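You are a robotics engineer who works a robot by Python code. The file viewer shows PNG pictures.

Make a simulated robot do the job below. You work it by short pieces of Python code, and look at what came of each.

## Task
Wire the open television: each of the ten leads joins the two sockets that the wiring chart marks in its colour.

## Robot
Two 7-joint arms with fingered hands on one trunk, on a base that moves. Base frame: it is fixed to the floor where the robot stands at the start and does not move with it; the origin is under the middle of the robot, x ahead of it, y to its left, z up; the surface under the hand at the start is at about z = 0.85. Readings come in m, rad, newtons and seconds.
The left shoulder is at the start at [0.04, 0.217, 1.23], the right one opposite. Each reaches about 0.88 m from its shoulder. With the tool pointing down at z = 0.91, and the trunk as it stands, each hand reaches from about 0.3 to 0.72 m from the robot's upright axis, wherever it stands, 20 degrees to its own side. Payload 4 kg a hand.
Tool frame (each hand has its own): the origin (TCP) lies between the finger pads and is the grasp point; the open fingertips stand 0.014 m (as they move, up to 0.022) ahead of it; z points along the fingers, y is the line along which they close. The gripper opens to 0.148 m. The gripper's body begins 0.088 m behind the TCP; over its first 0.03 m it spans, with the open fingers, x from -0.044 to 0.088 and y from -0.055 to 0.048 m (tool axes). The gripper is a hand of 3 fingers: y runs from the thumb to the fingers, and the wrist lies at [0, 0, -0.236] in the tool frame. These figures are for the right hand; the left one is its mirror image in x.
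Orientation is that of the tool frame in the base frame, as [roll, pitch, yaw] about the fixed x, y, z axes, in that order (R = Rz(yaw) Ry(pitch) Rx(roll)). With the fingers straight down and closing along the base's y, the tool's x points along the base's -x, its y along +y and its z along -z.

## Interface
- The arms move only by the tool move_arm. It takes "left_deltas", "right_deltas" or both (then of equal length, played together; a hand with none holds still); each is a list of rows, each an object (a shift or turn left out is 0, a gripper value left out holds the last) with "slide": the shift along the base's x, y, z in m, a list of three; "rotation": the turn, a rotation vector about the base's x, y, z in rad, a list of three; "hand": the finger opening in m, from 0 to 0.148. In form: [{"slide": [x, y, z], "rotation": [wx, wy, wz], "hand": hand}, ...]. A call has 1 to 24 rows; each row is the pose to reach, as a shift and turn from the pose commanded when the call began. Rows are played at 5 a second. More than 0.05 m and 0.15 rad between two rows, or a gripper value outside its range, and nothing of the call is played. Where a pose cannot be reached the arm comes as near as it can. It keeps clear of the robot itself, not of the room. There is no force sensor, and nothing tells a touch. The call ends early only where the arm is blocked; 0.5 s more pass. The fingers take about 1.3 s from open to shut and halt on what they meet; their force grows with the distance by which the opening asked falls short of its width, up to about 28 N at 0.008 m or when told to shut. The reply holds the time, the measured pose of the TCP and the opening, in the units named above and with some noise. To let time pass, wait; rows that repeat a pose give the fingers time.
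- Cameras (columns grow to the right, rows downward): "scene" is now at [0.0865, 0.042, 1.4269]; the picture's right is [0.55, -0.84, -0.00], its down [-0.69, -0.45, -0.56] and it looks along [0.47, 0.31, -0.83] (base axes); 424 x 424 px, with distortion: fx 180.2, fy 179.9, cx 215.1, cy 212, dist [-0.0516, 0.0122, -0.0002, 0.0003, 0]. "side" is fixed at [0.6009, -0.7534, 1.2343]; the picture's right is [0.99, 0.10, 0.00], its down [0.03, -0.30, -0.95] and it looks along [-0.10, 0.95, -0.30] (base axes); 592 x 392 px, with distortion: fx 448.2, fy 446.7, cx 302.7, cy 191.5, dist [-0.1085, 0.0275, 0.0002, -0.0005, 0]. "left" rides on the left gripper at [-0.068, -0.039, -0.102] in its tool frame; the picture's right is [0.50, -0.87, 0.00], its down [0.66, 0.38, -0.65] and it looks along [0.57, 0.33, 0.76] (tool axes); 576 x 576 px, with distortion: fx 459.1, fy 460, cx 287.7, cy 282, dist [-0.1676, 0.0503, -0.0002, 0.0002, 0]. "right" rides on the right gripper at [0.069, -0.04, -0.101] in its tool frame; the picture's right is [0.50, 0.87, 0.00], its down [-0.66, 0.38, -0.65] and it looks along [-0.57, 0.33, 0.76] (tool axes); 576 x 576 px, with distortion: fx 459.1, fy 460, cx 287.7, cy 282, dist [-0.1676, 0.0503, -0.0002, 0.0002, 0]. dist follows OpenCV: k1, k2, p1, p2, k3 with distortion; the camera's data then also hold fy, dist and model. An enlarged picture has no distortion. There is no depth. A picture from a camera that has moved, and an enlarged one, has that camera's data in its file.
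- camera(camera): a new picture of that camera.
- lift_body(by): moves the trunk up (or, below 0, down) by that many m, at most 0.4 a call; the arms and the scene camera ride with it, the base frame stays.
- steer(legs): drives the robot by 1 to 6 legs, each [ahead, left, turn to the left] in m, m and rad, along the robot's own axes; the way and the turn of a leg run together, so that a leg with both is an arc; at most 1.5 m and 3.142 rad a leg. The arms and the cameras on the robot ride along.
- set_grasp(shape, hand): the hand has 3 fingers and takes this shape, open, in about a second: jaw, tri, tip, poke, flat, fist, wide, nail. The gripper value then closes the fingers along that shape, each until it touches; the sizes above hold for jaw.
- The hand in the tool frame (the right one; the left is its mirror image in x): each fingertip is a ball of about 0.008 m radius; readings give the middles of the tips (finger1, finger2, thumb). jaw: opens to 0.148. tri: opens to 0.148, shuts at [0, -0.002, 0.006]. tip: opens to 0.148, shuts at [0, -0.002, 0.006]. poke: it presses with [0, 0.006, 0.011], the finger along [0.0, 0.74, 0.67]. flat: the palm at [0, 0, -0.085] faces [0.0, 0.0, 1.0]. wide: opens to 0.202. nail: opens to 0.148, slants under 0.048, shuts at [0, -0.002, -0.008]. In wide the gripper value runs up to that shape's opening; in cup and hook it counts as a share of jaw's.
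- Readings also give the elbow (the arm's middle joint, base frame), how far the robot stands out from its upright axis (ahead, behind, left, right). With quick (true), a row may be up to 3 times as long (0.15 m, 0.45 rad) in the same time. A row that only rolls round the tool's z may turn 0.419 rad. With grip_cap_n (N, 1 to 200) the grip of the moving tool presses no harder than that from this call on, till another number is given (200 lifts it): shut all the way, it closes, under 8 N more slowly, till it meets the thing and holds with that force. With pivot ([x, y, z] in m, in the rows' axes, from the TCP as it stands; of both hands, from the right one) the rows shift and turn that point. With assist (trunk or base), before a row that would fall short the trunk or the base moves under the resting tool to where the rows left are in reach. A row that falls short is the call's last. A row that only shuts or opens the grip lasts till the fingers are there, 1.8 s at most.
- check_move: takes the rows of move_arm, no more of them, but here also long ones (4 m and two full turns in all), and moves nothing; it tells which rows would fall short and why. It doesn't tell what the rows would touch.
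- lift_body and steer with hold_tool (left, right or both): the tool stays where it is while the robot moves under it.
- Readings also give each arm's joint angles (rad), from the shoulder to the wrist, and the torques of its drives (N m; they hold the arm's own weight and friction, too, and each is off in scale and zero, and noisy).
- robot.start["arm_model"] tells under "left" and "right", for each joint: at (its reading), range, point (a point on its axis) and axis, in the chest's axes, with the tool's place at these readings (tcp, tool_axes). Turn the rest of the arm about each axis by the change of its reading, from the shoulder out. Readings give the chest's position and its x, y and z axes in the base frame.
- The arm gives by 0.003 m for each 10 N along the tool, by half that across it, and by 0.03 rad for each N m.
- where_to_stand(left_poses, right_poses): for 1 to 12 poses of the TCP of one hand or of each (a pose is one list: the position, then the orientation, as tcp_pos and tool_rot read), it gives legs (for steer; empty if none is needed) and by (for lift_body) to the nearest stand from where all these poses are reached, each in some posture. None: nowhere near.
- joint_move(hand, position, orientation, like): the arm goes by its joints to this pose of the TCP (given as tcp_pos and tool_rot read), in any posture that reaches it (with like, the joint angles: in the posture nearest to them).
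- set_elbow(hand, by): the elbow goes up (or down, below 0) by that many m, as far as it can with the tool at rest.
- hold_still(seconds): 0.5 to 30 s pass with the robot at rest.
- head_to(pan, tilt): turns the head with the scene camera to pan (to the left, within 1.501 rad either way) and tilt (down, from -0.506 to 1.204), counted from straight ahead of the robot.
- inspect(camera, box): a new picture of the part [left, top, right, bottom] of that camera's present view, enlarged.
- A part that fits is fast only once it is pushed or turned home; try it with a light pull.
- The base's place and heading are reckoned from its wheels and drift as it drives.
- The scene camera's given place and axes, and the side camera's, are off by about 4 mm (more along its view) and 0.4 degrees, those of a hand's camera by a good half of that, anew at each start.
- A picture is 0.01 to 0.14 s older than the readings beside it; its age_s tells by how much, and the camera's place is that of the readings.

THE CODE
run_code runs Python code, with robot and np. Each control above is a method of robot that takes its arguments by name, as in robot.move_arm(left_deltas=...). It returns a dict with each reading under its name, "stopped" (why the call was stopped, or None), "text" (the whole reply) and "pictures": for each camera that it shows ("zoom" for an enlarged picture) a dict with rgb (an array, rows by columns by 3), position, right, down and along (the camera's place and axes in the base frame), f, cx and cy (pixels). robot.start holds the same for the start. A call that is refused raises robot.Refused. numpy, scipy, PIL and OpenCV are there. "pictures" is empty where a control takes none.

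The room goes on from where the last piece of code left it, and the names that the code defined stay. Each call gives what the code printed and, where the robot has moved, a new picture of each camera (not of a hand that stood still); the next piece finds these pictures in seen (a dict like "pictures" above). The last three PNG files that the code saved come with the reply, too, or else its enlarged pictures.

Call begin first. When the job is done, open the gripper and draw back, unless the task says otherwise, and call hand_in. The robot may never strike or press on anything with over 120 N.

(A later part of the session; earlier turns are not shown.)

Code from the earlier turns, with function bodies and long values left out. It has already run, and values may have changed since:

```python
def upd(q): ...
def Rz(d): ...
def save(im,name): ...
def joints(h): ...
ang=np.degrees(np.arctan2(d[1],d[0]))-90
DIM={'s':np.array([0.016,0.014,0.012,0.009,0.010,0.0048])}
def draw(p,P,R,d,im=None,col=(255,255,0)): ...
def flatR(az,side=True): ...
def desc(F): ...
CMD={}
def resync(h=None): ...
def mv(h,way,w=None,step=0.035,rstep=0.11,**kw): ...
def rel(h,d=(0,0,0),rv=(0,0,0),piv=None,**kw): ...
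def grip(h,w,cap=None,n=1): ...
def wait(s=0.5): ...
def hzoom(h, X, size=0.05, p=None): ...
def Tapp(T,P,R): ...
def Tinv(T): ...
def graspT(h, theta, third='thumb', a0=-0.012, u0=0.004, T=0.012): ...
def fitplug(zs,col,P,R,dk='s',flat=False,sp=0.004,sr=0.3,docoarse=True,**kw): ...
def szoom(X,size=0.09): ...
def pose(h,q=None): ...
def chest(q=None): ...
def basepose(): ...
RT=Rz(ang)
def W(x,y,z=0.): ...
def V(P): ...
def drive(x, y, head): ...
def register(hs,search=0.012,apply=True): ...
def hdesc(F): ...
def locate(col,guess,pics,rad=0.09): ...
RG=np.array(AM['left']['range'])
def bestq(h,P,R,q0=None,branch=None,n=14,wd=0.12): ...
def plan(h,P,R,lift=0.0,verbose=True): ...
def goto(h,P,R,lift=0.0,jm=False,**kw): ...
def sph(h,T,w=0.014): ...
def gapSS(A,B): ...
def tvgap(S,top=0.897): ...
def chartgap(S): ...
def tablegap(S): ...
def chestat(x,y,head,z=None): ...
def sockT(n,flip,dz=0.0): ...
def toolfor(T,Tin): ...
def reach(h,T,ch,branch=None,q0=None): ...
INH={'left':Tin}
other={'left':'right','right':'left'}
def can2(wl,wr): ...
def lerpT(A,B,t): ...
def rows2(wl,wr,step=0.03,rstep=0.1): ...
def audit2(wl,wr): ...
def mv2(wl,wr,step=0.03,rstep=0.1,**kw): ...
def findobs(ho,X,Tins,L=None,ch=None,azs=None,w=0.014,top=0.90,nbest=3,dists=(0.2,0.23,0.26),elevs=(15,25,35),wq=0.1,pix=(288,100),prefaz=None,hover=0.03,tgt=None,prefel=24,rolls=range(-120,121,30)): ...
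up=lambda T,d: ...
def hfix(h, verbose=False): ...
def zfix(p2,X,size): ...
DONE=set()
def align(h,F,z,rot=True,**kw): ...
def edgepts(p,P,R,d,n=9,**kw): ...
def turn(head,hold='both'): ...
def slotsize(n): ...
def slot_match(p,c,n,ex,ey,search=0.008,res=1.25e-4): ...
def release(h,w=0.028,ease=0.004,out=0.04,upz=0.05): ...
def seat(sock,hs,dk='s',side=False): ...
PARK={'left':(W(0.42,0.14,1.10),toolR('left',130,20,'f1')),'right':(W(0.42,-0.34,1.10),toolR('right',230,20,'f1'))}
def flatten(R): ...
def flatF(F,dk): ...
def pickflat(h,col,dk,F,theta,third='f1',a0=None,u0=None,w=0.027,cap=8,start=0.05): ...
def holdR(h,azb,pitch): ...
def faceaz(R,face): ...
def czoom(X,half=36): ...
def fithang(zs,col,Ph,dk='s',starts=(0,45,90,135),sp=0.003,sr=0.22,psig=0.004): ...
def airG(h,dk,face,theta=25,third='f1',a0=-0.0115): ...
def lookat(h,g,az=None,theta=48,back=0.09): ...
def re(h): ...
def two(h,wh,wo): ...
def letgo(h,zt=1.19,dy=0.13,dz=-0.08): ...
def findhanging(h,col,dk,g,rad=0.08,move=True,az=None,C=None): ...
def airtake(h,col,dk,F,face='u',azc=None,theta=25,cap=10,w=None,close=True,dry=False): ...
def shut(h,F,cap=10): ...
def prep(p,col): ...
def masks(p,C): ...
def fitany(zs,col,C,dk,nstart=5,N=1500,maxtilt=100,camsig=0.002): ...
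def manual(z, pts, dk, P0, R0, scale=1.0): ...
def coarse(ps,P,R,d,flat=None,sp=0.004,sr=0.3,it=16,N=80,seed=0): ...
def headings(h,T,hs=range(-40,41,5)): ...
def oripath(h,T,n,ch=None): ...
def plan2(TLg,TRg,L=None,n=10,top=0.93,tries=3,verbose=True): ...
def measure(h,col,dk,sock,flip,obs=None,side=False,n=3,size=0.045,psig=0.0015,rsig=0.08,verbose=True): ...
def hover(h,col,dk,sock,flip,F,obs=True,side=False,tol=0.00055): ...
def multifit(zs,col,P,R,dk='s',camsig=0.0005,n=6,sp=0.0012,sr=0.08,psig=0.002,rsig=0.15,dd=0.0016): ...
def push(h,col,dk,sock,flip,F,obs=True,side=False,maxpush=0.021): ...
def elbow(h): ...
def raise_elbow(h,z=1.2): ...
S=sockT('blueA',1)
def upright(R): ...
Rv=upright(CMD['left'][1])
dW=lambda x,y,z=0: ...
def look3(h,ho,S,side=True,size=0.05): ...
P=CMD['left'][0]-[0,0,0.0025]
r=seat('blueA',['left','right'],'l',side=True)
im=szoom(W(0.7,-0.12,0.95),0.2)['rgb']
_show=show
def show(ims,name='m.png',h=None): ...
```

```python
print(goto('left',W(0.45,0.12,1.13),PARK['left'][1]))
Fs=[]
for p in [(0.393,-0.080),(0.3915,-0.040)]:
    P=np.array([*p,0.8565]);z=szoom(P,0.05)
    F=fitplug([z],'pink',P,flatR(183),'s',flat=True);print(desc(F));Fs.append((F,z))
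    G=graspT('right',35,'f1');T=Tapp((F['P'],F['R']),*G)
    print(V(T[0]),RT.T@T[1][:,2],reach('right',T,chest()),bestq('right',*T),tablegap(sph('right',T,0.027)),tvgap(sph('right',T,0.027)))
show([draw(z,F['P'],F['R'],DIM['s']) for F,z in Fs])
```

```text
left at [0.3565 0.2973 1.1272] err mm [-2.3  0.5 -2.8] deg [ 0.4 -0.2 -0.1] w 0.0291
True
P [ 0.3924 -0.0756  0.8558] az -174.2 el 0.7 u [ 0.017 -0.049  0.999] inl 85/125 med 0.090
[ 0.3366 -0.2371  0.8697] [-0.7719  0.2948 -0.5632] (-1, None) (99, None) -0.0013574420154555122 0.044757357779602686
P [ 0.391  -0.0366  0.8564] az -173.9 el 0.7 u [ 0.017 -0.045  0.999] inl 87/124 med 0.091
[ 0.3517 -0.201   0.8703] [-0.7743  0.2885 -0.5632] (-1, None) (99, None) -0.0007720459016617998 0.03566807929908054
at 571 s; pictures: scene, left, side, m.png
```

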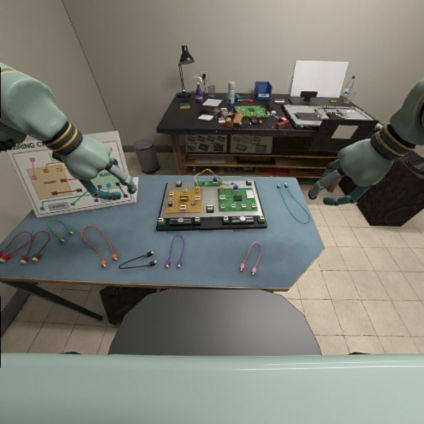

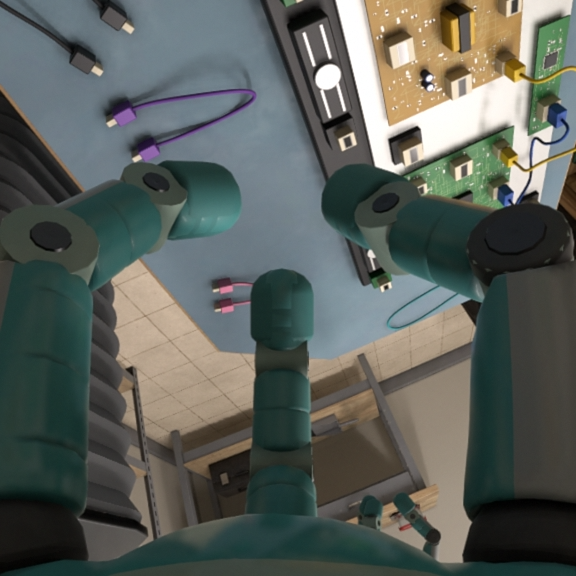

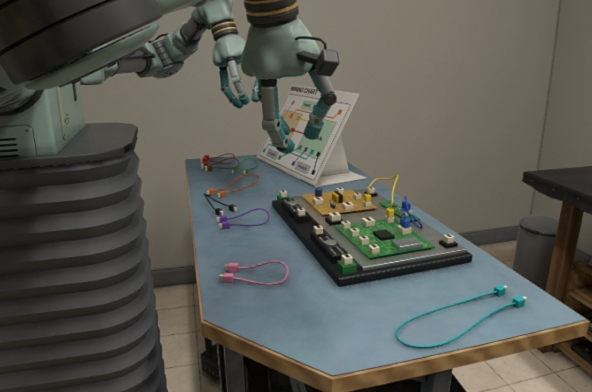

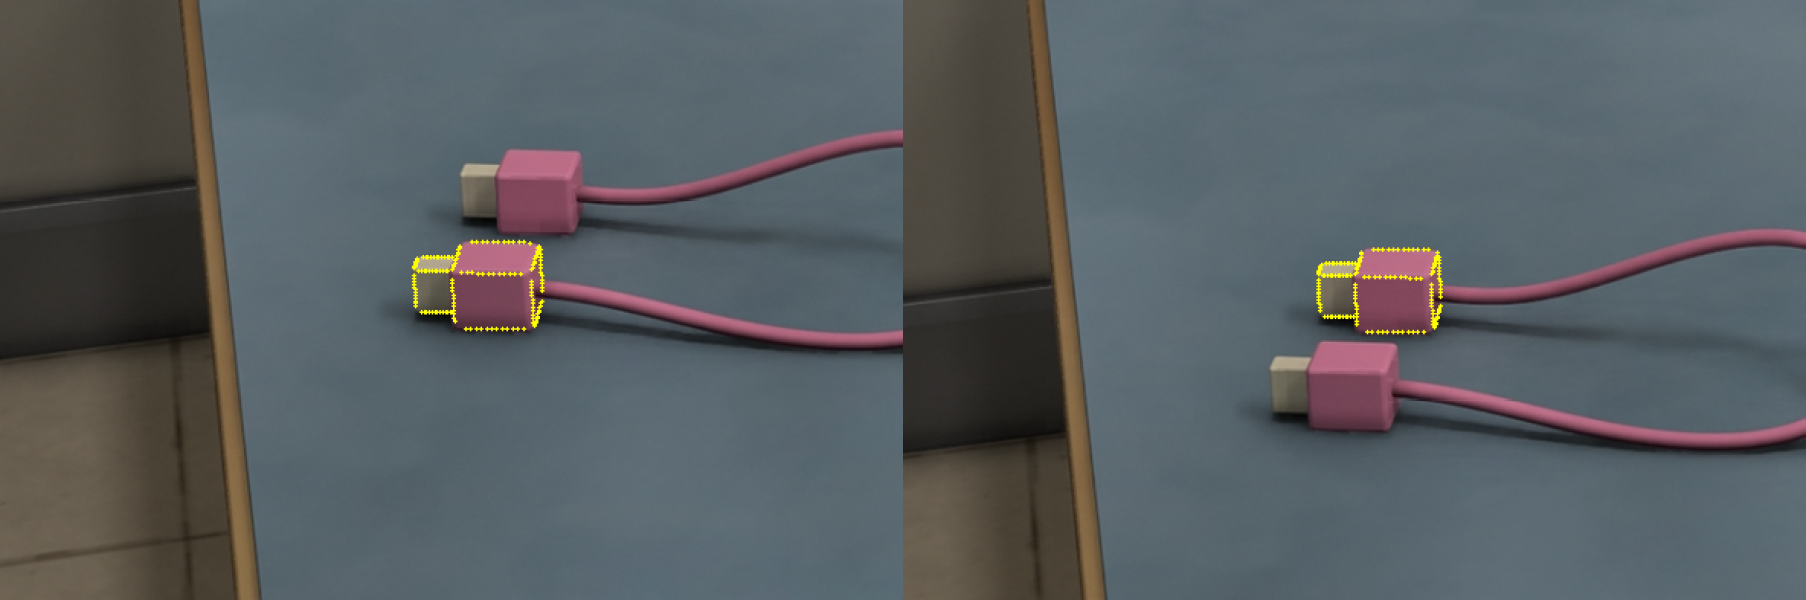

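```python
import time
F0=Fs[0][0];print(chest()[0] if isinstance(chest(),tuple) else chest())
t0=time.time()
for h in ('right','left'):
  for th in (35,45,55):
    T=Tapp((F0['P'],F0['R']),*graspT(h,th,'f1'));out=[]
    for (bx,by) in [(-0.008,-0.10),(-0.008,-0.2),(-0.1,-0.1),(-0.008,0.0)]:
      for hd in (-45,-20,0,20,45):
        m,qj=reach(h,T,chestat(bx,by,hd))
        if m>0.08:out.append((bx,by,hd,round(float(m),2)))
    print(h,th,out,time.time()-t0)
```

```text
[ 0.0389 -0.094   1.2216]
right 35 [(-0.008, -0.1, 20, 0.14), (-0.008, -0.1, 45, 0.15), (-0.008, -0.2, 0, 0.12), (-0.008, -0.2, 20, 0.23), (-0.008, -0.2, 45, 0.25)] 5.40702223777771
right 45 [(-0.008, -0.1, -20, 0.11), (-0.008, -0.1, 0, 0.23), (-0.008, -0.1, 20, 0.35), (-0.008, -0.1, 45, 0.4), (-0.008, -0.2, -20, 0.21), (-0.008, -0.2, 0, 0.31), (-0.008, -0.2, 20, 0.42), (-0.008, -0.2, 45, 0.37), (-0.1, -0.1, 0, 0.09), (-0.1, -0.1, 20, 0.17), (-0.1, -0.1, 45, 0.19), (-0.008, 0.0, 0, 0.17), (-0.008, 0.0, 20, 0.27)] 8.818807363510132
right 55 [(-0.008, -0.1, -20, 0.34), (-0.008, -0.1, 0, 0.44), (-0.008, -0.1, 20, 0.46), (-0.008, -0.2, -20, 0.39), (-0.008, -0.2, 0, 0.5), (-0.008, -0.2, 20, 0.51), (-0.008, -0.2, 45, 0.22), (-0.1, -0.1, -20, 0.33), (-0.1, -0.1, 0, 0.33), (-0.1, -0.1, 20, 0.39), (-0.1, -0.1, 45, 0.45), (-0.008, 0.0, -45, 0.12), (-0.008, 0.0, -20, 0.29), (-0.008, 0.0, 0, 0.38), (-0.008, 0.0, 20, 0.49)] 11.823409080505371
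left 35 [(-0.008, -0.1, -45, 0.88), (-0.008, -0.1, -20, 0.37), (-0.008, -0.2, -45, 0.8), (-0.008, -0.2, -20, 0.67), (-0.008, -0.2, 0, 0.16), (-0.1, -0.1, -45, 0.67), (-0.008, 0.0, -45, 0.73)] 16.84643840789795
left 45 [(-0.008, -0.1, -45, 0.9), (-0.008, -0.1, -20, 0.47), (-0.008, -0.2, -45, 0.63), (-0.008, -0.2, -20, 0.75), (-0.008, -0.2, 0, 0.29), (-0.1, -0.1, -45, 0.8), (-0.1, -0.1, -20, 0.2), (-0.008, 0.0, -45, 0.8)] 21.89511013031006
left 55 [(-0.008, -0.1, -45, 0.73), (-0.008, -0.1, -20, 0.53), (-0.008, -0.2, -45, 0.47), (-0.008, -0.2, -20, 0.8), (-0.008, -0.2, 0, 0.37), (-0.1, -0.1, -45, 0.93), (-0.1, -0.1, -20, 0.44), (-0.008, 0.0, -45, 0.84), (-0.008, 0.0, -20, 0.18)] 26.618652820587158
at 571 s; pictures: none, as the robot has not moved
```

```python
drive(-0.008,-0.10,-35)
print(basepose(),V(CMD['left'][0]),V(CMD['right'][0]))
register(['left'],search=0.012)
F=Fs[1][0]
T=Tapp((F['P'],F['R']),*graspT('left',35,'f1'))
Tp=(T[0]-0.05*T[1][:,2]+[0,0,0.03],T[1])
print(bestq('left',*Tp),joints('left'),gapSS(sph('left',Tp),sph('right',CMD['right'])))
print(plan('left',*Tp) is not None)
```

```text
base [-0.0078 -0.0997  0.    ] -35.470367783021544 None
(array([ 0.0345, -0.0939]), np.float64(-10.798619361243068)) [ 0.4972 -0.1684  1.1269] [ 0.1856 -0.5637  1.1318]
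left few ['blackB']
(np.float64(0.3773085436868745), array([ 1.2819,  0.4703, -1.5719,  1.2163, -1.8384,  2.3929,  1.2671])) [ 1.491  0.991 -0.993  2.087 -2.159  2.091  0.599] 0.3894174841266002
True
at 573 s; pictures: scene, right, left, side
```

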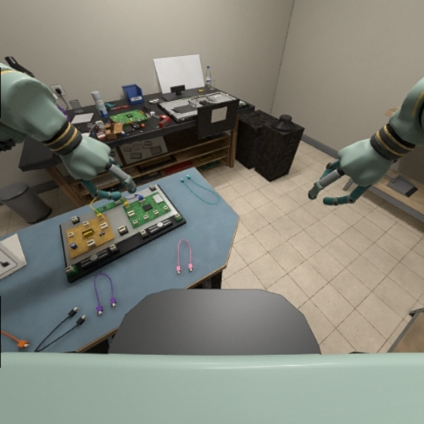

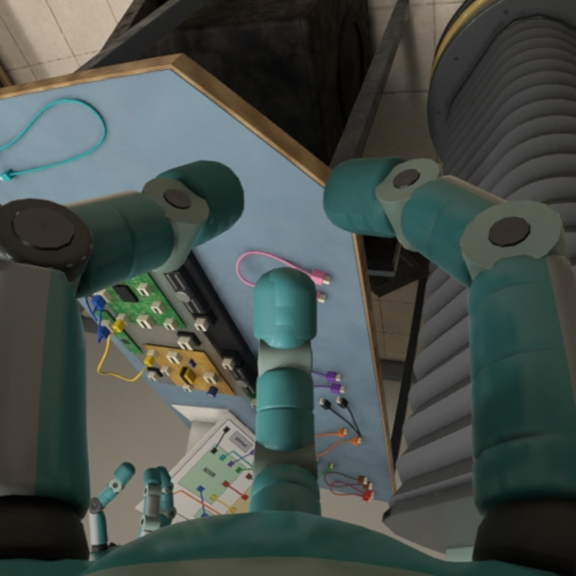

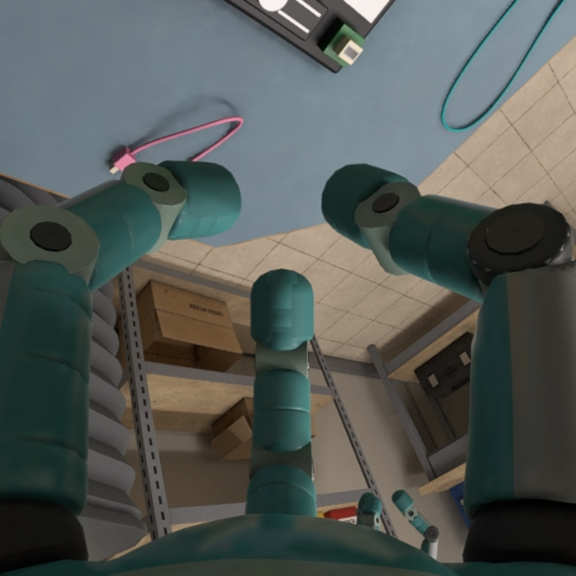

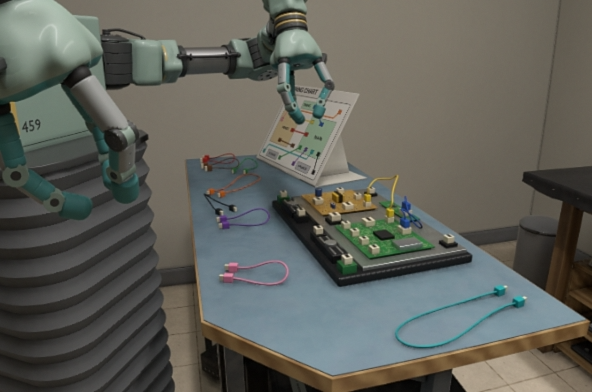

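```python
print(goto('left',*Tp));wait(0.5)
z=hzoom('left',F['P']-0.005*F['R'][:,0],0.06)
F=fitplug([z],'pink',F['P'],F['R'],'s',flat=True,sp=0.005);print(desc(F))
show([draw(z,F['P'],F['R'],DIM['s'])])
```

```text
left at [ 0.4426 -0.0317  0.9277] err mm [-2.1  1.2 -0.7] deg [ 0.4 -0.   0.2] w 0.0291
True
P [ 0.3936 -0.0432  0.8575] az -177.2 el -1.9 u [-0.033 -0.007  0.999] inl 48/52 med 0.036
at 578 s; pictures: scene, left, side, m.png
```

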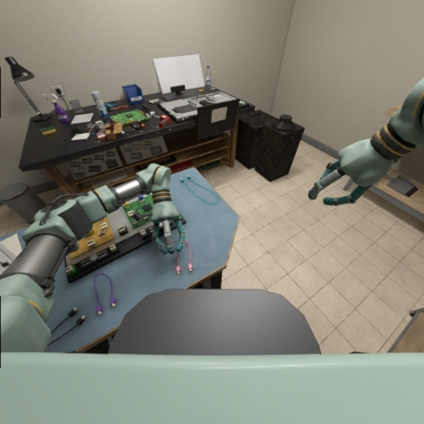

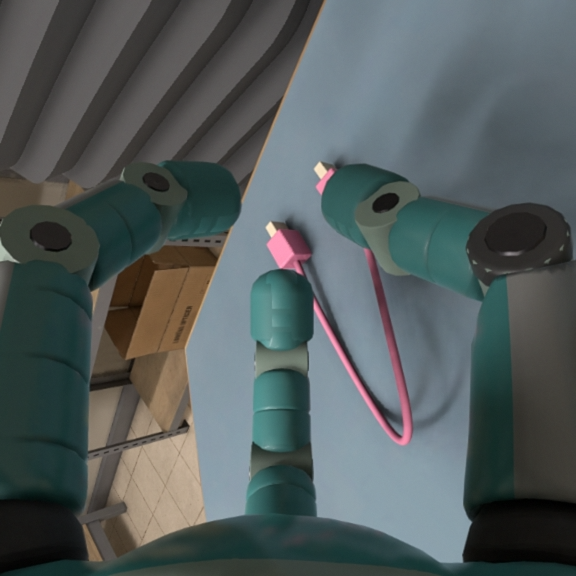

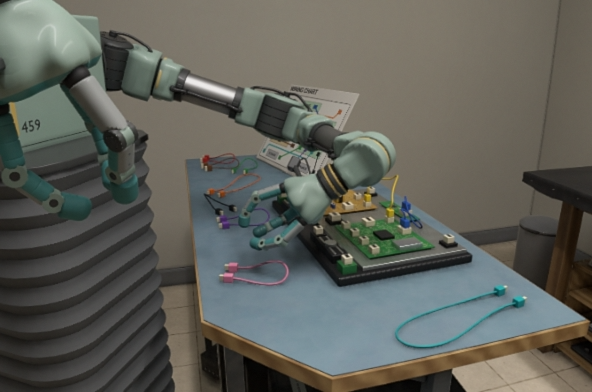

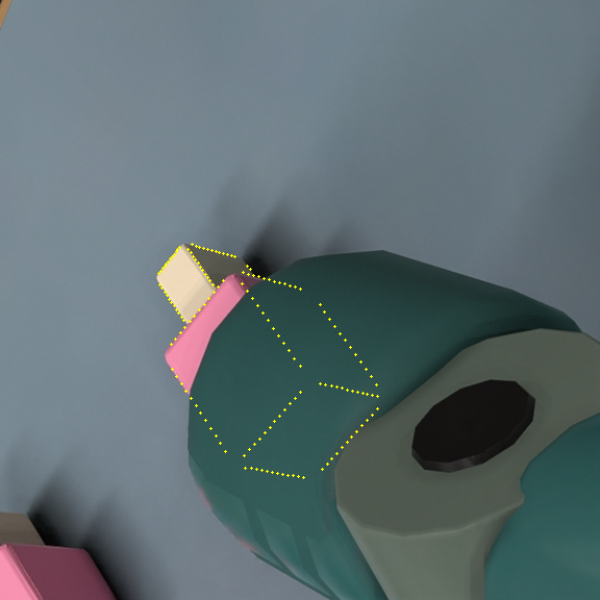

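```python
r=pickflat('left','pink','s',F,35,third='f1')
print(type(r), r.keys() if isinstance(r,dict) else r)
Pn,Rn=Tapp(pose('left'),*INH['left'])
show([hzoom('left',Pn,0.05)['rgb'],szoom(Pn,0.1)['rgb']])
```

```text
left at [ 0.4462 -0.0415  0.9211] err mm [-0.  -0.9  1.9] deg [0.2 0.2 0.1] w 0.0291
P(tv) [ 0.3379 -0.2033  0.8567] saz 68.0 a [-0.927  0.374  0.   ] inl 83/93 med 0.048 d [-11.8   7.  -10.5] rv [-0.1 -0.3 -0.3]
P(tv) [ 0.3385 -0.2034  0.8568] saz 68.1 a [-0.928  0.373  0.   ] inl 87/98 med 0.062 d [-9.6  3.1 -6.4] rv [0.2 0.2 0.3]
P(tv) [ 0.34   -0.2039  0.8565] saz 68.4 a [-0.93   0.368  0.   ] inl 85/105 med 0.075 d [ 1.2  0.3 -0.2] rv [-0.3  0.1  0.1]
P(tv) [ 0.3387 -0.2033  0.857 ] saz 68.5 a [-0.93   0.367  0.   ] inl 89/108 med 0.071 d [ 0.4 -0.3 -0.3] rv [ 0.2 -0.   0.1]
[-0.0012  0.0002  0.0039  0.0111  0.0064  0.0051  0.0009 -0.0137  0.0054]
<class 'dict'> dict_keys(['P', 'R', 'd', 'off', 'offp', 'n', 'inl', 'med', 'ims', 'ok'])
at 586 s; pictures: scene, left, side, m.png
```

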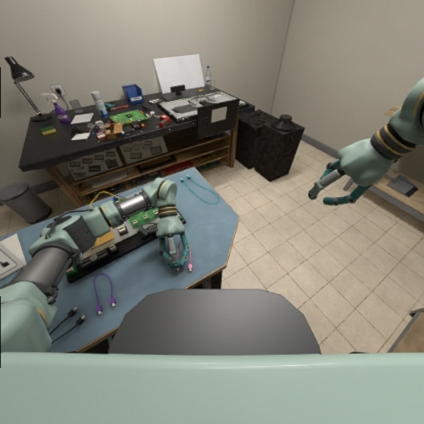

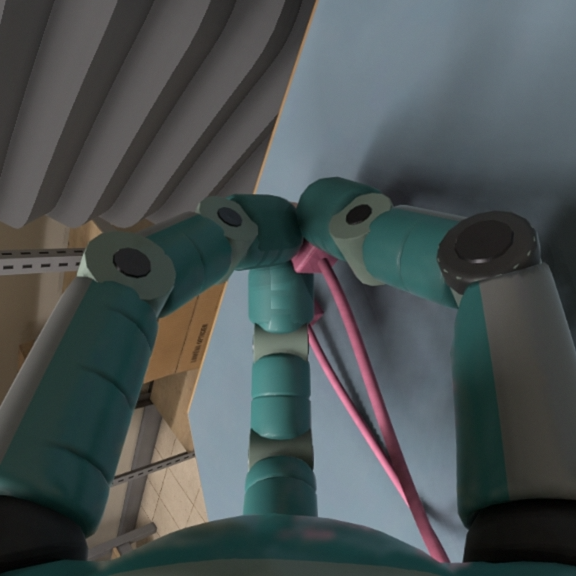

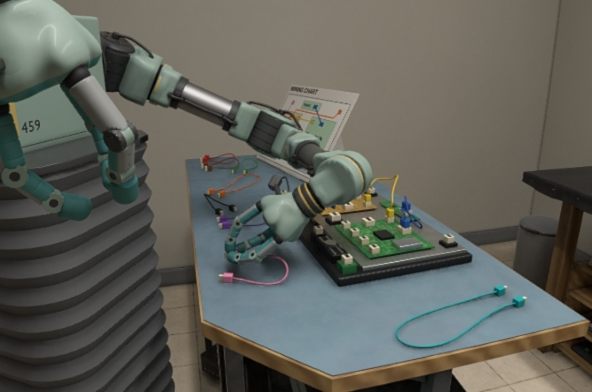

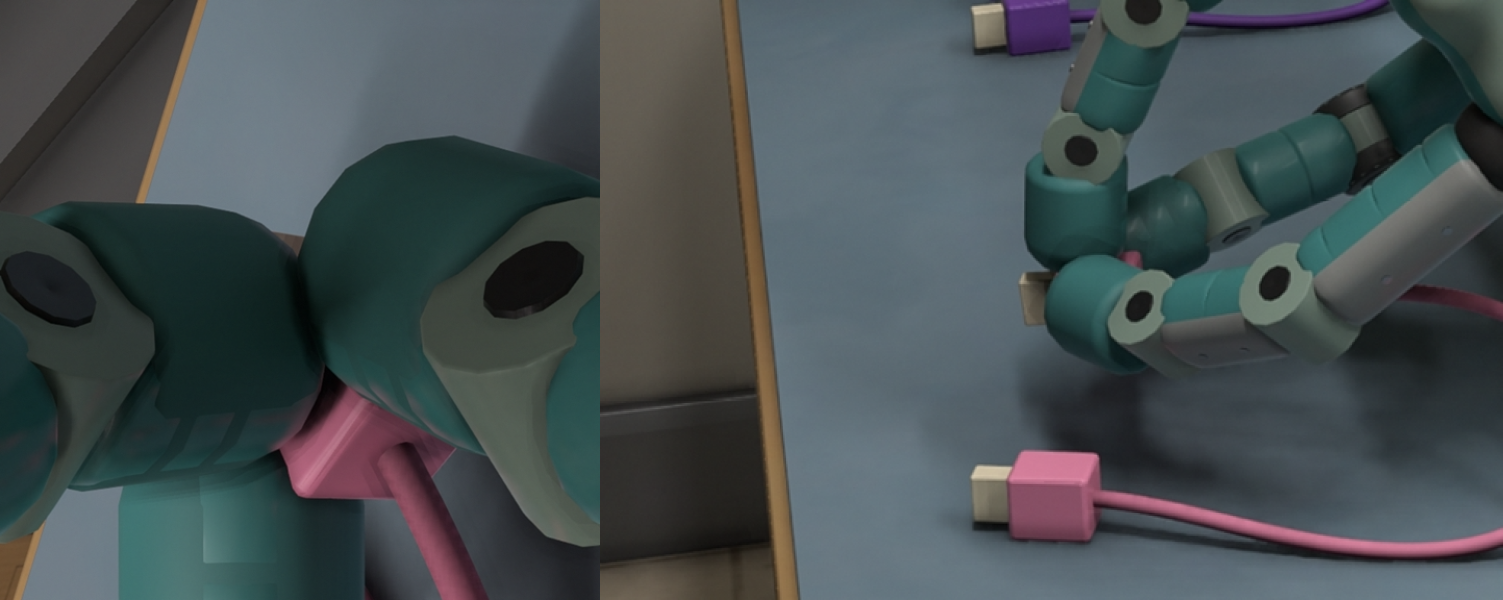

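```python
grip('left',0.0,cap=10)
rel('left',dW(0.03,-0.03,0.16))
Th=(W(0.41,-0.31,1.21),holdR('left',45,20))
print(RT.T@Th[1][:,2],bestq('left',*Th))
print(goto('left',*Th));wait(2.0)
Pn,Rn=Tapp(pose('left'),*INH['left']);print(V(Pn),RT.T@Rn[:,0])
show([czoom(Pn-[0,0,0.1],90)['rgb'],szoom(Pn-[0,0,0.1],0.3)['rgb']])
```

```text
left at [ 0.4434 -0.056   1.0525] err mm [-0.5 -0.3 -3. ] deg [ 0.1 -0.2  0.1] w 0.0094
[-0.6645 -0.6645 -0.342 ] (np.float64(0.6356188746495949), array([ 1.8073,  0.878 , -1.7096,  1.7193, -0.5941,  1.1274,  2.5941]))
left at [ 0.5001 -0.1094  1.2113] err mm [-1.9  1.2  1.3] deg [-0.1  0.1  0.2] w 0.0095
True
[ 0.3984 -0.3187  1.2009] [-0.6818 -0.6836  0.2605]
at 595 s; pictures: scene, left, side, m.png
```

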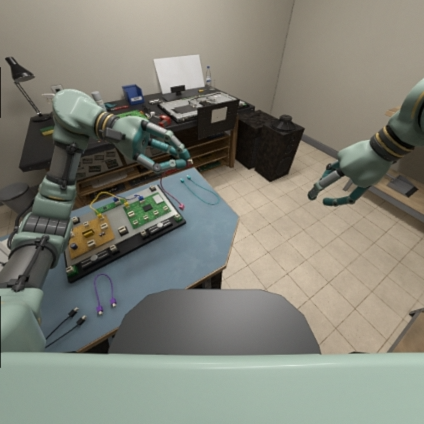

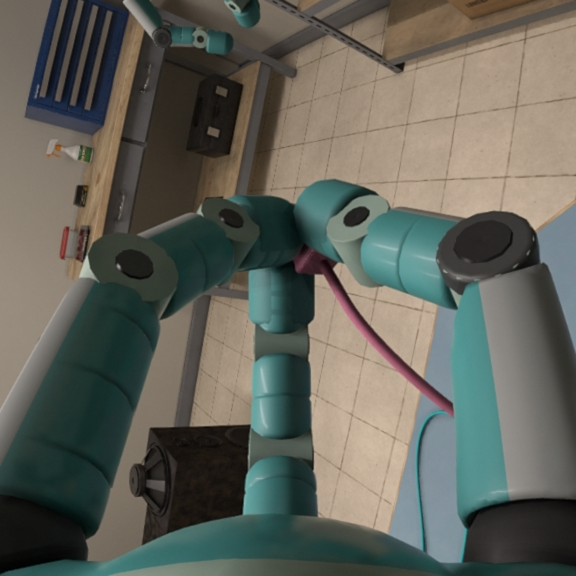

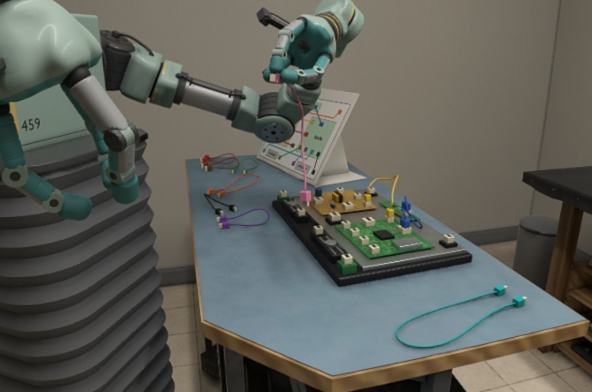

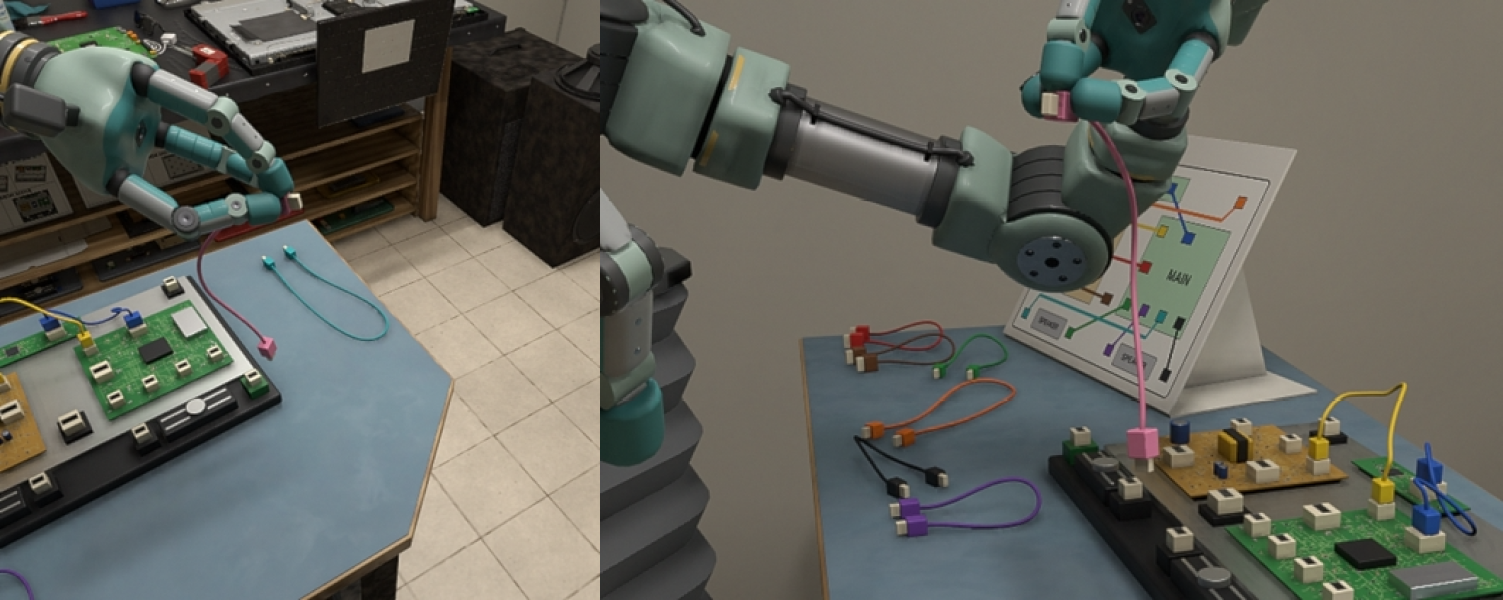

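```python
g=W(0.43,-0.28,1.02)
ps=[szoom(g,0.15),czoom(g,40)]
C=locate('pink',g,ps,rad=0.06);print(C)
```

```text
[ 0.5359 -0.0838  1.0138]
at 595 s; pictures: 1034_zoom.png, 1036_zoom.png
```

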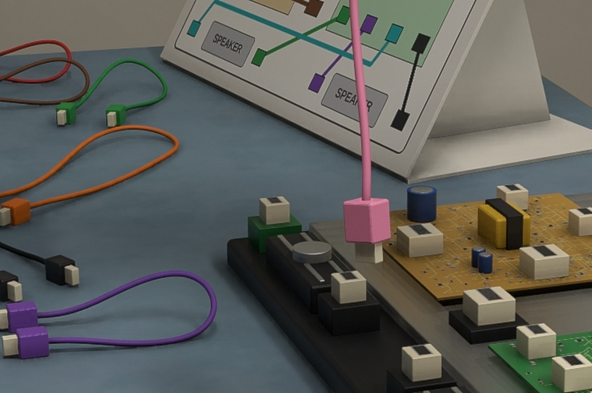

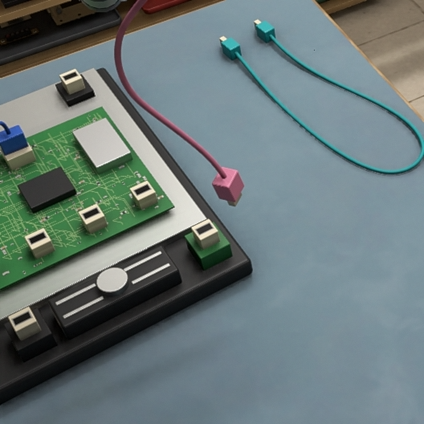

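```python
zs=[szoom(C,0.04),czoom(C,36)]
F=fitany(zs,'pink',C,'s');print(hdesc(F),faceaz(F['R'],'u'),faceaz(F['R'],'s'))
show([draw(z,F['P']+o,F['R'],DIM['s']) for z,o in zip(zs,F['off'])])
for face in 'us':
  for fl in (0,1):
    R=F['R']@np.diag([1,-1,-1.]) if fl else F['R']
    T=Tapp((F['P'],R),*airG('right','s',face,25))
    print(face,round(faceaz(R,face)%360),bestq('right',*T)[0],reach('right',T,chest())[0],gapSS(sph('right',T,0.036),sph('left',CMD['left'])))
```

```text
P(tv) [ 0.4522 -0.3001  1.0055] saz 33.6 a [ 0.017 -0.176 -0.984] inl 110/230 med 0.160 124.35058442943932 33.587959520101144
u 124 1.459961897794645 0.1710243573486683 0.009867867411998037
u 304 2.3738046172075853 0.17372614466514563 -0.002295489136642303
s 34 99 -1 -0.0372166514087771
s 214 0.3440775022979239 0.5535197101972239 -0.015946014555075286
at 595 s; pictures: m.png
```

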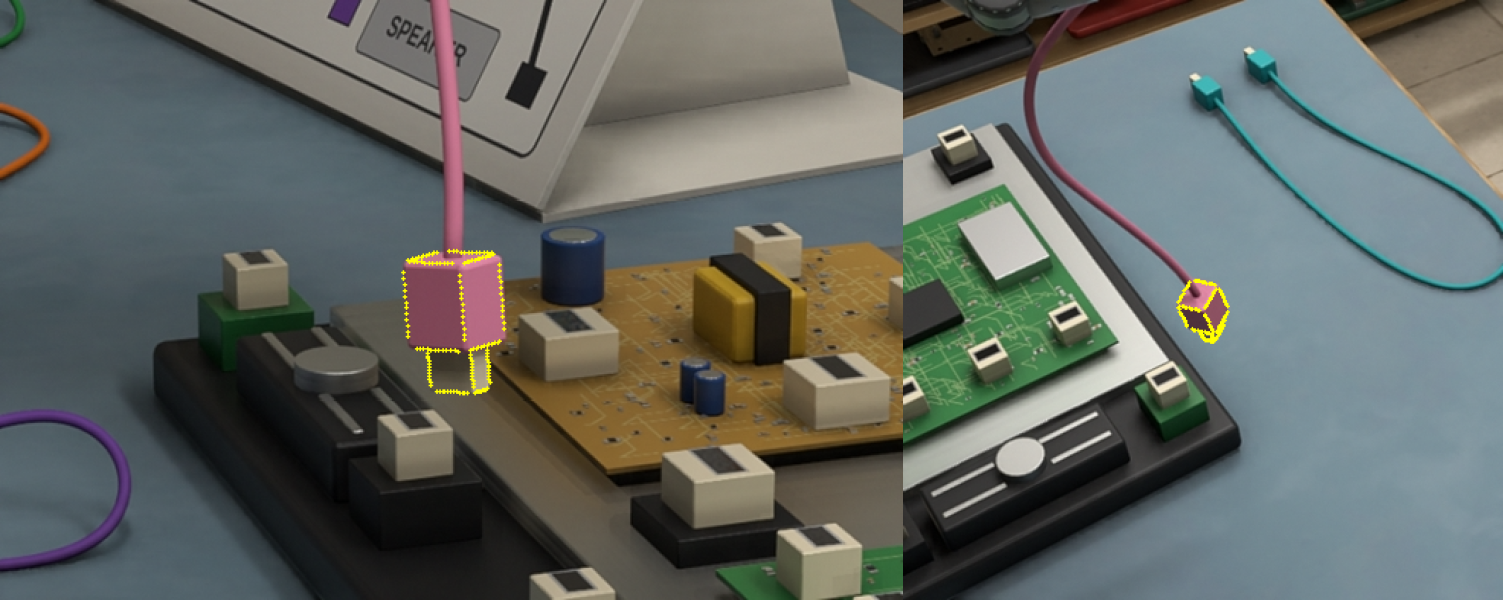

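```python
import re as _re,dis
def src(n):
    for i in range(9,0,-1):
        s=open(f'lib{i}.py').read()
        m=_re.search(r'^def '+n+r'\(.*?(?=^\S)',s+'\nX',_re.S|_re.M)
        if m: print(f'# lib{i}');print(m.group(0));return
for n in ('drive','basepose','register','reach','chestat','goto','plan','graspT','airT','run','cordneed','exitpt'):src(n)
c=turn.__code__;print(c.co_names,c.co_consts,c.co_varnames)
```

```text
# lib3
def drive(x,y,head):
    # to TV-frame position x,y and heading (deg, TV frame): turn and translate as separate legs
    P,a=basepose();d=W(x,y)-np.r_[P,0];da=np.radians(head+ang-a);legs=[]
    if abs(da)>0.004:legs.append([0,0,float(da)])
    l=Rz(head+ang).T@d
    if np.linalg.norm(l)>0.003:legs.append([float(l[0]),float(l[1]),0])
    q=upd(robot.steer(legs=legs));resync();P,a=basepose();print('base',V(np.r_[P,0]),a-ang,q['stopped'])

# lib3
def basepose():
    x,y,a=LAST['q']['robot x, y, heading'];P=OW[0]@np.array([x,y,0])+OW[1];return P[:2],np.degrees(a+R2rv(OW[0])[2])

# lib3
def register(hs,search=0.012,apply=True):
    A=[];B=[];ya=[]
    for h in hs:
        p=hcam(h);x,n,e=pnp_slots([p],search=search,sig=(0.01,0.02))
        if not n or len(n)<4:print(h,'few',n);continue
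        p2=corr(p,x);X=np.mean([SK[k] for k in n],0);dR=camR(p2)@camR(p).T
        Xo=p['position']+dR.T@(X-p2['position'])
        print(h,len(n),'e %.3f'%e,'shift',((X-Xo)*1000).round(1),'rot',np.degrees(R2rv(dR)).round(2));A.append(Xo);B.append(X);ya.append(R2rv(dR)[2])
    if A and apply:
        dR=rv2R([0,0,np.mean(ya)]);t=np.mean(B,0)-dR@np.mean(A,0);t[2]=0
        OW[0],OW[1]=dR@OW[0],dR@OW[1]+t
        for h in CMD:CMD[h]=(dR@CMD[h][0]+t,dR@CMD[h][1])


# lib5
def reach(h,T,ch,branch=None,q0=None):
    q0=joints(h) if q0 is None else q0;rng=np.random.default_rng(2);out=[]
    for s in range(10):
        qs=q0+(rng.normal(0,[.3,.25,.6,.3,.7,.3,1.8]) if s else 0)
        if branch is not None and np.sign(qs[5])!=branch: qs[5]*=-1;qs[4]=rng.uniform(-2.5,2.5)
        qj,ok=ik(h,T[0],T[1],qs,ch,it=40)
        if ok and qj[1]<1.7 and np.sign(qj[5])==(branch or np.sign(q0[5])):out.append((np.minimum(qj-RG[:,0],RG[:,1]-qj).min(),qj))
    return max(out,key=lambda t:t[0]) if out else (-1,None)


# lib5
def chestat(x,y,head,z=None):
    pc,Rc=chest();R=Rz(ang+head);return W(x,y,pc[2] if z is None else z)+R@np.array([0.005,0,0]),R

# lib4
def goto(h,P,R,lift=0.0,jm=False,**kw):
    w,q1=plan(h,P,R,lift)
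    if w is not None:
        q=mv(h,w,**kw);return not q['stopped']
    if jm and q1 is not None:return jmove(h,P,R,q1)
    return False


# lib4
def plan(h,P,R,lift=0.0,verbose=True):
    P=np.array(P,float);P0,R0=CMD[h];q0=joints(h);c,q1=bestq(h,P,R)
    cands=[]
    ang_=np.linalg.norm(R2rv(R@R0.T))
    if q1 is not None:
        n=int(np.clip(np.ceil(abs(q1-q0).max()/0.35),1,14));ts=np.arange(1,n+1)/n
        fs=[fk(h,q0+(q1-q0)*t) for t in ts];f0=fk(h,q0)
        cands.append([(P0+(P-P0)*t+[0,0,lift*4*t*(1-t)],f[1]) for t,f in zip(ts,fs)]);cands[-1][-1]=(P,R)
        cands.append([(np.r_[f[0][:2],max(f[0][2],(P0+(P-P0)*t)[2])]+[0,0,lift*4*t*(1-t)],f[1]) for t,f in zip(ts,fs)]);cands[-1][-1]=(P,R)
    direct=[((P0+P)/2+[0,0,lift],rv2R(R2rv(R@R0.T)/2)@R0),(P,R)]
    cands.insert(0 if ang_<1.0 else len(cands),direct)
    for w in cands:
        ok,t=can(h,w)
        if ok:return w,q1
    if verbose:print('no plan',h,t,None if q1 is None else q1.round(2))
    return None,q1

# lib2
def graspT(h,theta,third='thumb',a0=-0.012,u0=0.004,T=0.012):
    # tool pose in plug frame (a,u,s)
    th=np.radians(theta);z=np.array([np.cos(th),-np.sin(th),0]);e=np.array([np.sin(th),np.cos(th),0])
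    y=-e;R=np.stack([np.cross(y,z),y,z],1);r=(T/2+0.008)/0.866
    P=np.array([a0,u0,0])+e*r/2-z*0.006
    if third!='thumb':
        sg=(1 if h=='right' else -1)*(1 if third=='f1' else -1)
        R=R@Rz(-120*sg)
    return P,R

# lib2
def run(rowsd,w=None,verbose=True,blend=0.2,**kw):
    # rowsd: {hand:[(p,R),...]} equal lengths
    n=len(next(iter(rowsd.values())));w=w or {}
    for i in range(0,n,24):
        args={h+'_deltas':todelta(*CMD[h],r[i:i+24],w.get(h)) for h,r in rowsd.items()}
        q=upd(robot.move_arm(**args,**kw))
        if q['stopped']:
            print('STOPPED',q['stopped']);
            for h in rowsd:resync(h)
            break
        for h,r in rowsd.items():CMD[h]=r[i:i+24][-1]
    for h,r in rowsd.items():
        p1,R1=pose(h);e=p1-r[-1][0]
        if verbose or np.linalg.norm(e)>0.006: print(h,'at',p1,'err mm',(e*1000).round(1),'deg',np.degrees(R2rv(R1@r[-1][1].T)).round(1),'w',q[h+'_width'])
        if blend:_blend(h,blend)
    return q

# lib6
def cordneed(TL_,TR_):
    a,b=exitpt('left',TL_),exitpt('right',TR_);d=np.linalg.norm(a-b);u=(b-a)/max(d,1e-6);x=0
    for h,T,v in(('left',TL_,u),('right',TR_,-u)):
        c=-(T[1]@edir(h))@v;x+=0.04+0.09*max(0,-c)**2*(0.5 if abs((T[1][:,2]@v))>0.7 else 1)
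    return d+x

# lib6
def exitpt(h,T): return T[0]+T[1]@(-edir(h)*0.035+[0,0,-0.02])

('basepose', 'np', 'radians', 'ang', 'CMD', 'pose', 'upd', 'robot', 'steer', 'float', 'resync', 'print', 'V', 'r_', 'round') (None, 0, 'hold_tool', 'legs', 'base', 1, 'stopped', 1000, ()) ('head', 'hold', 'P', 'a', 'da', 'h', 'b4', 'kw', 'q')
at 595 s; pictures: none, as the robot has not moved
```

```python
def bx_(by):return -0.008+(by+0.10)*0.0713
def stand(by,head,hold='both',bx=None):
    P,a=basepose();d=W(bx_(by) if bx is None else bx,by)-np.r_[P,0];da=np.radians(head+ang-a);legs=[]
    l=Rz(a).T@d
    if np.linalg.norm(l)>0.012:legs.append([float(l[0]),float(l[1]),0])
    if abs(da)>0.01:legs.append([0,0,float(da)])
    if not legs:return
    b4={h:pose(h)[0] for h in CMD};kw={'hold_tool':hold} if hold else {}
    q=upd(robot.steer(legs=legs,**kw));resync();P,a=basepose()
    print('base',V(np.r_[P,0]),round(a-ang,1),q['stopped'],{h:((pose(h)[0]-b4[h])*1000).round(1) for h in CMD} if hold else '')
def stands(h,T,bys=(-0.2,-0.1,0.0,0.1),hs=range(-45,46,15)):
    for by in bys:
        o=[]
        for hd in hs:
            m,qj=reach(h,T,chestat(bx_(by),by,hd))
            if m>0.15 and qj[3]>0.55:o.append('%d(%.2f,%.2f)'%(hd,m,qj[3]))
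        print('  by',by,' '.join(o))
TiL=toolfor(sockT('pinkB',1),INH['left']);print('left pinkB',chartgap(sph('left',TiL)));stands('left',TiL,bys=(-0.1,0.0,0.1),hs=(-45,-30,-15,0))
for face in 'us':
    T=toolfor(sockT('pinkA',0),Tinv(airG('right','s',face,25)));print('right pinkA',face,RT.T@T[1][:,2]);stands('right',T,bys=(-0.1,0.0,0.1),hs=(-15,0,15,30,45))
```

```text
left pinkB 0.018710162064844323
  by -0.1 -45(0.78,0.82)
  by 0.0 -45(1.02,1.05) -30(0.71,0.74)
  by 0.1 -45(1.09,1.13) -30(0.75,0.78)
right pinkA u [-0.      0.4226 -0.9063]
  by -0.1 30(0.74,1.02) 45(0.90,1.36)
  by 0.0 15(0.56,0.88) 30(0.78,1.28) 45(0.84,1.53)
  by 0.1 15(0.59,1.09) 30(0.75,1.40) 45(0.62,1.60)
right pinkA s [ 0.4226  0.     -0.9063]
  by -0.1 15(0.38,0.85) 30(0.81,1.28) 45(0.93,1.58)
  by 0.0 0(0.30,0.89) 15(0.70,1.30) 30(0.91,1.61) 45(0.66,1.85)
  by 0.1 -15(0.18,0.82) 0(0.59,1.24) 15(0.95,1.56) 30(0.70,1.82) 45(0.49,2.02)
at 595 s; pictures: none, as the robot has not moved
```

```python
Th=(W(0.46,-0.33,1.22),holdR('left',115,15))
print(bestq('left',*Th))
print(goto('left',*Th));wait(2.5)
def hangfit(col,dk,g,rad=0.07,extra=()):
    C=locate(col,g,[szoom(g,0.15),czoom(g,40)],rad=rad)
    zs=[szoom(C,0.04),czoom(C,36)]
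    F=fitany(zs,col,C,dk);print(hdesc(F),'u az %.0f s az %.0f'%(faceaz(F['R'],'u')%360,faceaz(F['R'],'s')%360))
    show([draw(z,F['P']+o,F['R'],DIM[dk]) for z,o in zip(zs,F['off'])],h=400);return F
def takeopts(h,F,dk,thetas=(25,),faces='us'):
    for face in faces:
      for th in thetas:
       for fl in (0,1):
        R=F['R']@np.diag([1,-1,-1.]) if fl else F['R']
        T=Tapp((F['P'],R),*airG(h,dk,face,th));m=reach(h,T,chest())[0]
        if m>0:print(face,th,'az',round(faceaz(R,face)%360),'cost %.2f margin %.2f gap %.3f'%(bestq(h,*T)[0],m,gapSS(sph(h,T,0.036),sph(other[h],CMD[other[h]]))))
F=hangfit('pink','s',W(0.44,-0.29,1.02));takeopts('right',F,'s')
```

```text
(99, None)
left at [ 0.5559 -0.1076  1.22  ] err mm [ 0.2  0.3 -0. ] deg [ 0.2  0.  -0. ] w 0.0093
True
P(tv) [ 0.4635 -0.2916  1.0125] saz 101.3 a [ 0.183 -0.088 -0.979] inl 79/208 med 0.218 u az 193 s az 101
u 25 az 193 cost 0.40 margin 0.56 gap 0.008
s 25 az 101 cost 1.69 margin 0.14 gap -0.040
s 25 az 281 cost 0.72 margin 0.37 gap -0.018
at 604 s; pictures: scene, left, side, m.png
```

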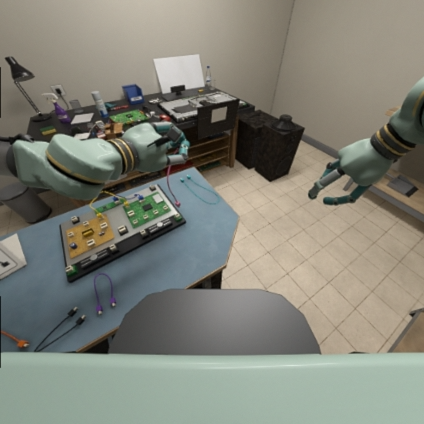

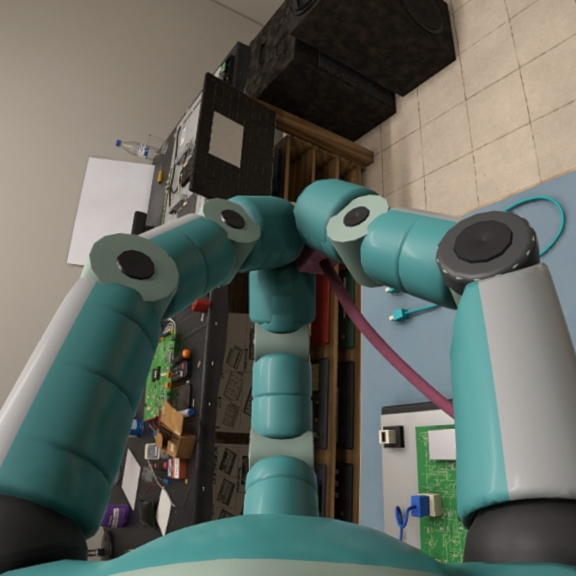

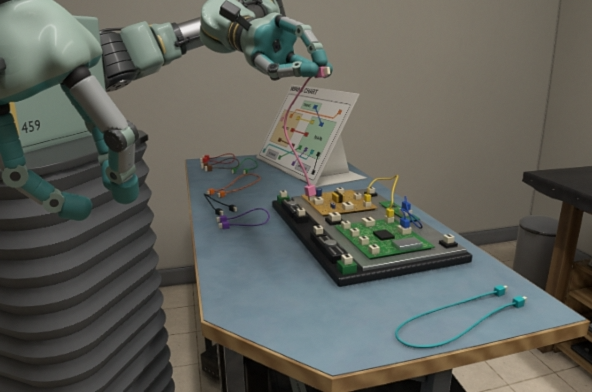

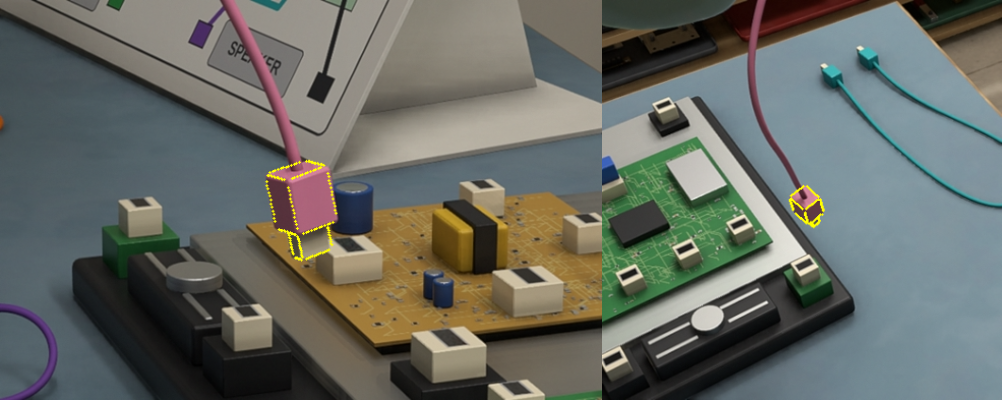

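```python
print(joints('left'),V(elbow('left')))
for azb in (70,55):
  for pitch in (-10,-20,-30):
    T=(W(0.43,-0.32,1.24),holdR('left',azb,pitch))
    w,q1=plan('left',*T,verbose=False);print(azb,pitch,w is not None,None if q1 is None else q1.round(2))
```

```text
[ 2.009  0.852 -1.838  2.477  0.757 -1.201  3.   ] [ 0.501  -0.0928  1.3261]
70 -10 True [ 1.06  0.97 -0.95  2.05  2.78 -0.4  -0.05]
70 -20 True [ 0.8   0.83 -0.69  2.03  2.8  -0.45 -0.16]
70 -30 True [ 0.62  0.64 -0.49  1.99  2.77 -0.54 -0.19]
55 -10 True [ 0.93  0.75 -0.64  1.79  2.78 -1.    0.27]
55 -20 True [ 0.76  0.59 -0.43  1.79  2.75 -1.04  0.27]
55 -30 True [ 0.64  0.42 -0.27  1.77  2.73 -1.1   0.26]
at 604 s; pictures: scene, side
```

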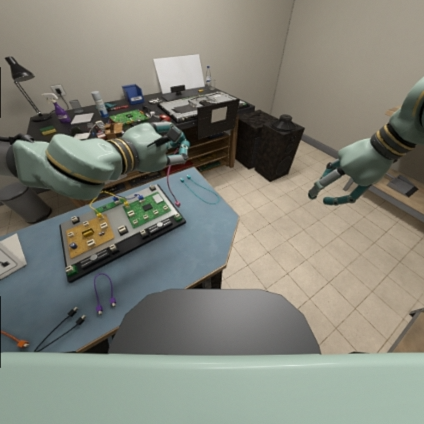

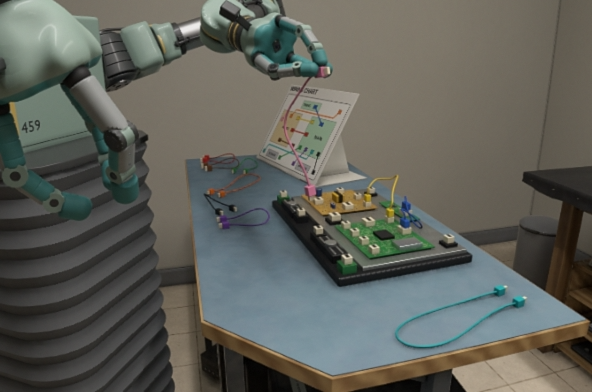

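```python
print(RG.T)
qh=np.array([1.8073,0.878,-1.7096,1.7193,-0.5941,1.1274,2.5941])
for azb in (45,25,5):
  for pitch in (10,-5,-20):
    T=(W(0.42,-0.31,1.24),holdR('left',azb,pitch))
    m,qj=reach('left',T,chest(),branch=1,q0=qh);print(azb,pitch,round(m,2),None if qj is None else qj.round(2))
Th=(W(0.41,-0.31,1.22),holdR('left',45,25))
mv('left',[(W(0.44,-0.32,1.22),holdR('left',80,25)),Th]);print(joints('left'))
```

```text
[[-1.1519 -0.4014 -2.5656  0.0349 -2.8623 -2.8623 -3.002 ]
 [ 2.9671  2.5656  2.5656  2.5133  2.8623  2.8623  3.002 ]]
45 10 0.5 [ 1.73  0.89 -1.61  1.66 -0.46  1.16  2.5 ]
45 -5 0.7 [ 1.51  0.9  -1.48  1.67 -0.26  1.13  2.3 ]
45 -20 0.84 [ 1.3   0.86 -1.36  1.68 -0.08  1.15  2.09]
25 10 0.86 [ 1.71  0.66 -1.63  1.29 -0.64  1.78  2.14]
25 -5 0.93 [ 1.55  0.67 -1.54  1.3  -0.48  1.77  2.08]
25 -20 1.0 [ 1.4   0.66 -1.46  1.32 -0.32  1.75  2.01]
5 10 0.26 [ 1.75  0.38 -1.79  0.85 -1.03  2.6   1.47]
5 -5 0.28 [ 1.5   0.39 -1.39  0.86 -1.07  2.58  1.69]
5 -20 0.43 [ 1.31  0.38 -1.15  0.93 -0.91  2.43  1.92]
left at [ 0.5018 -0.1115  1.2195] err mm [-0.2 -0.9 -0.5] deg [ 0.  -0.  -0.3] w 0.0094
[ 1.618  0.84  -1.297  1.717  2.878 -1.304  0.48 ]
at 607 s; pictures: scene, left, side
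```

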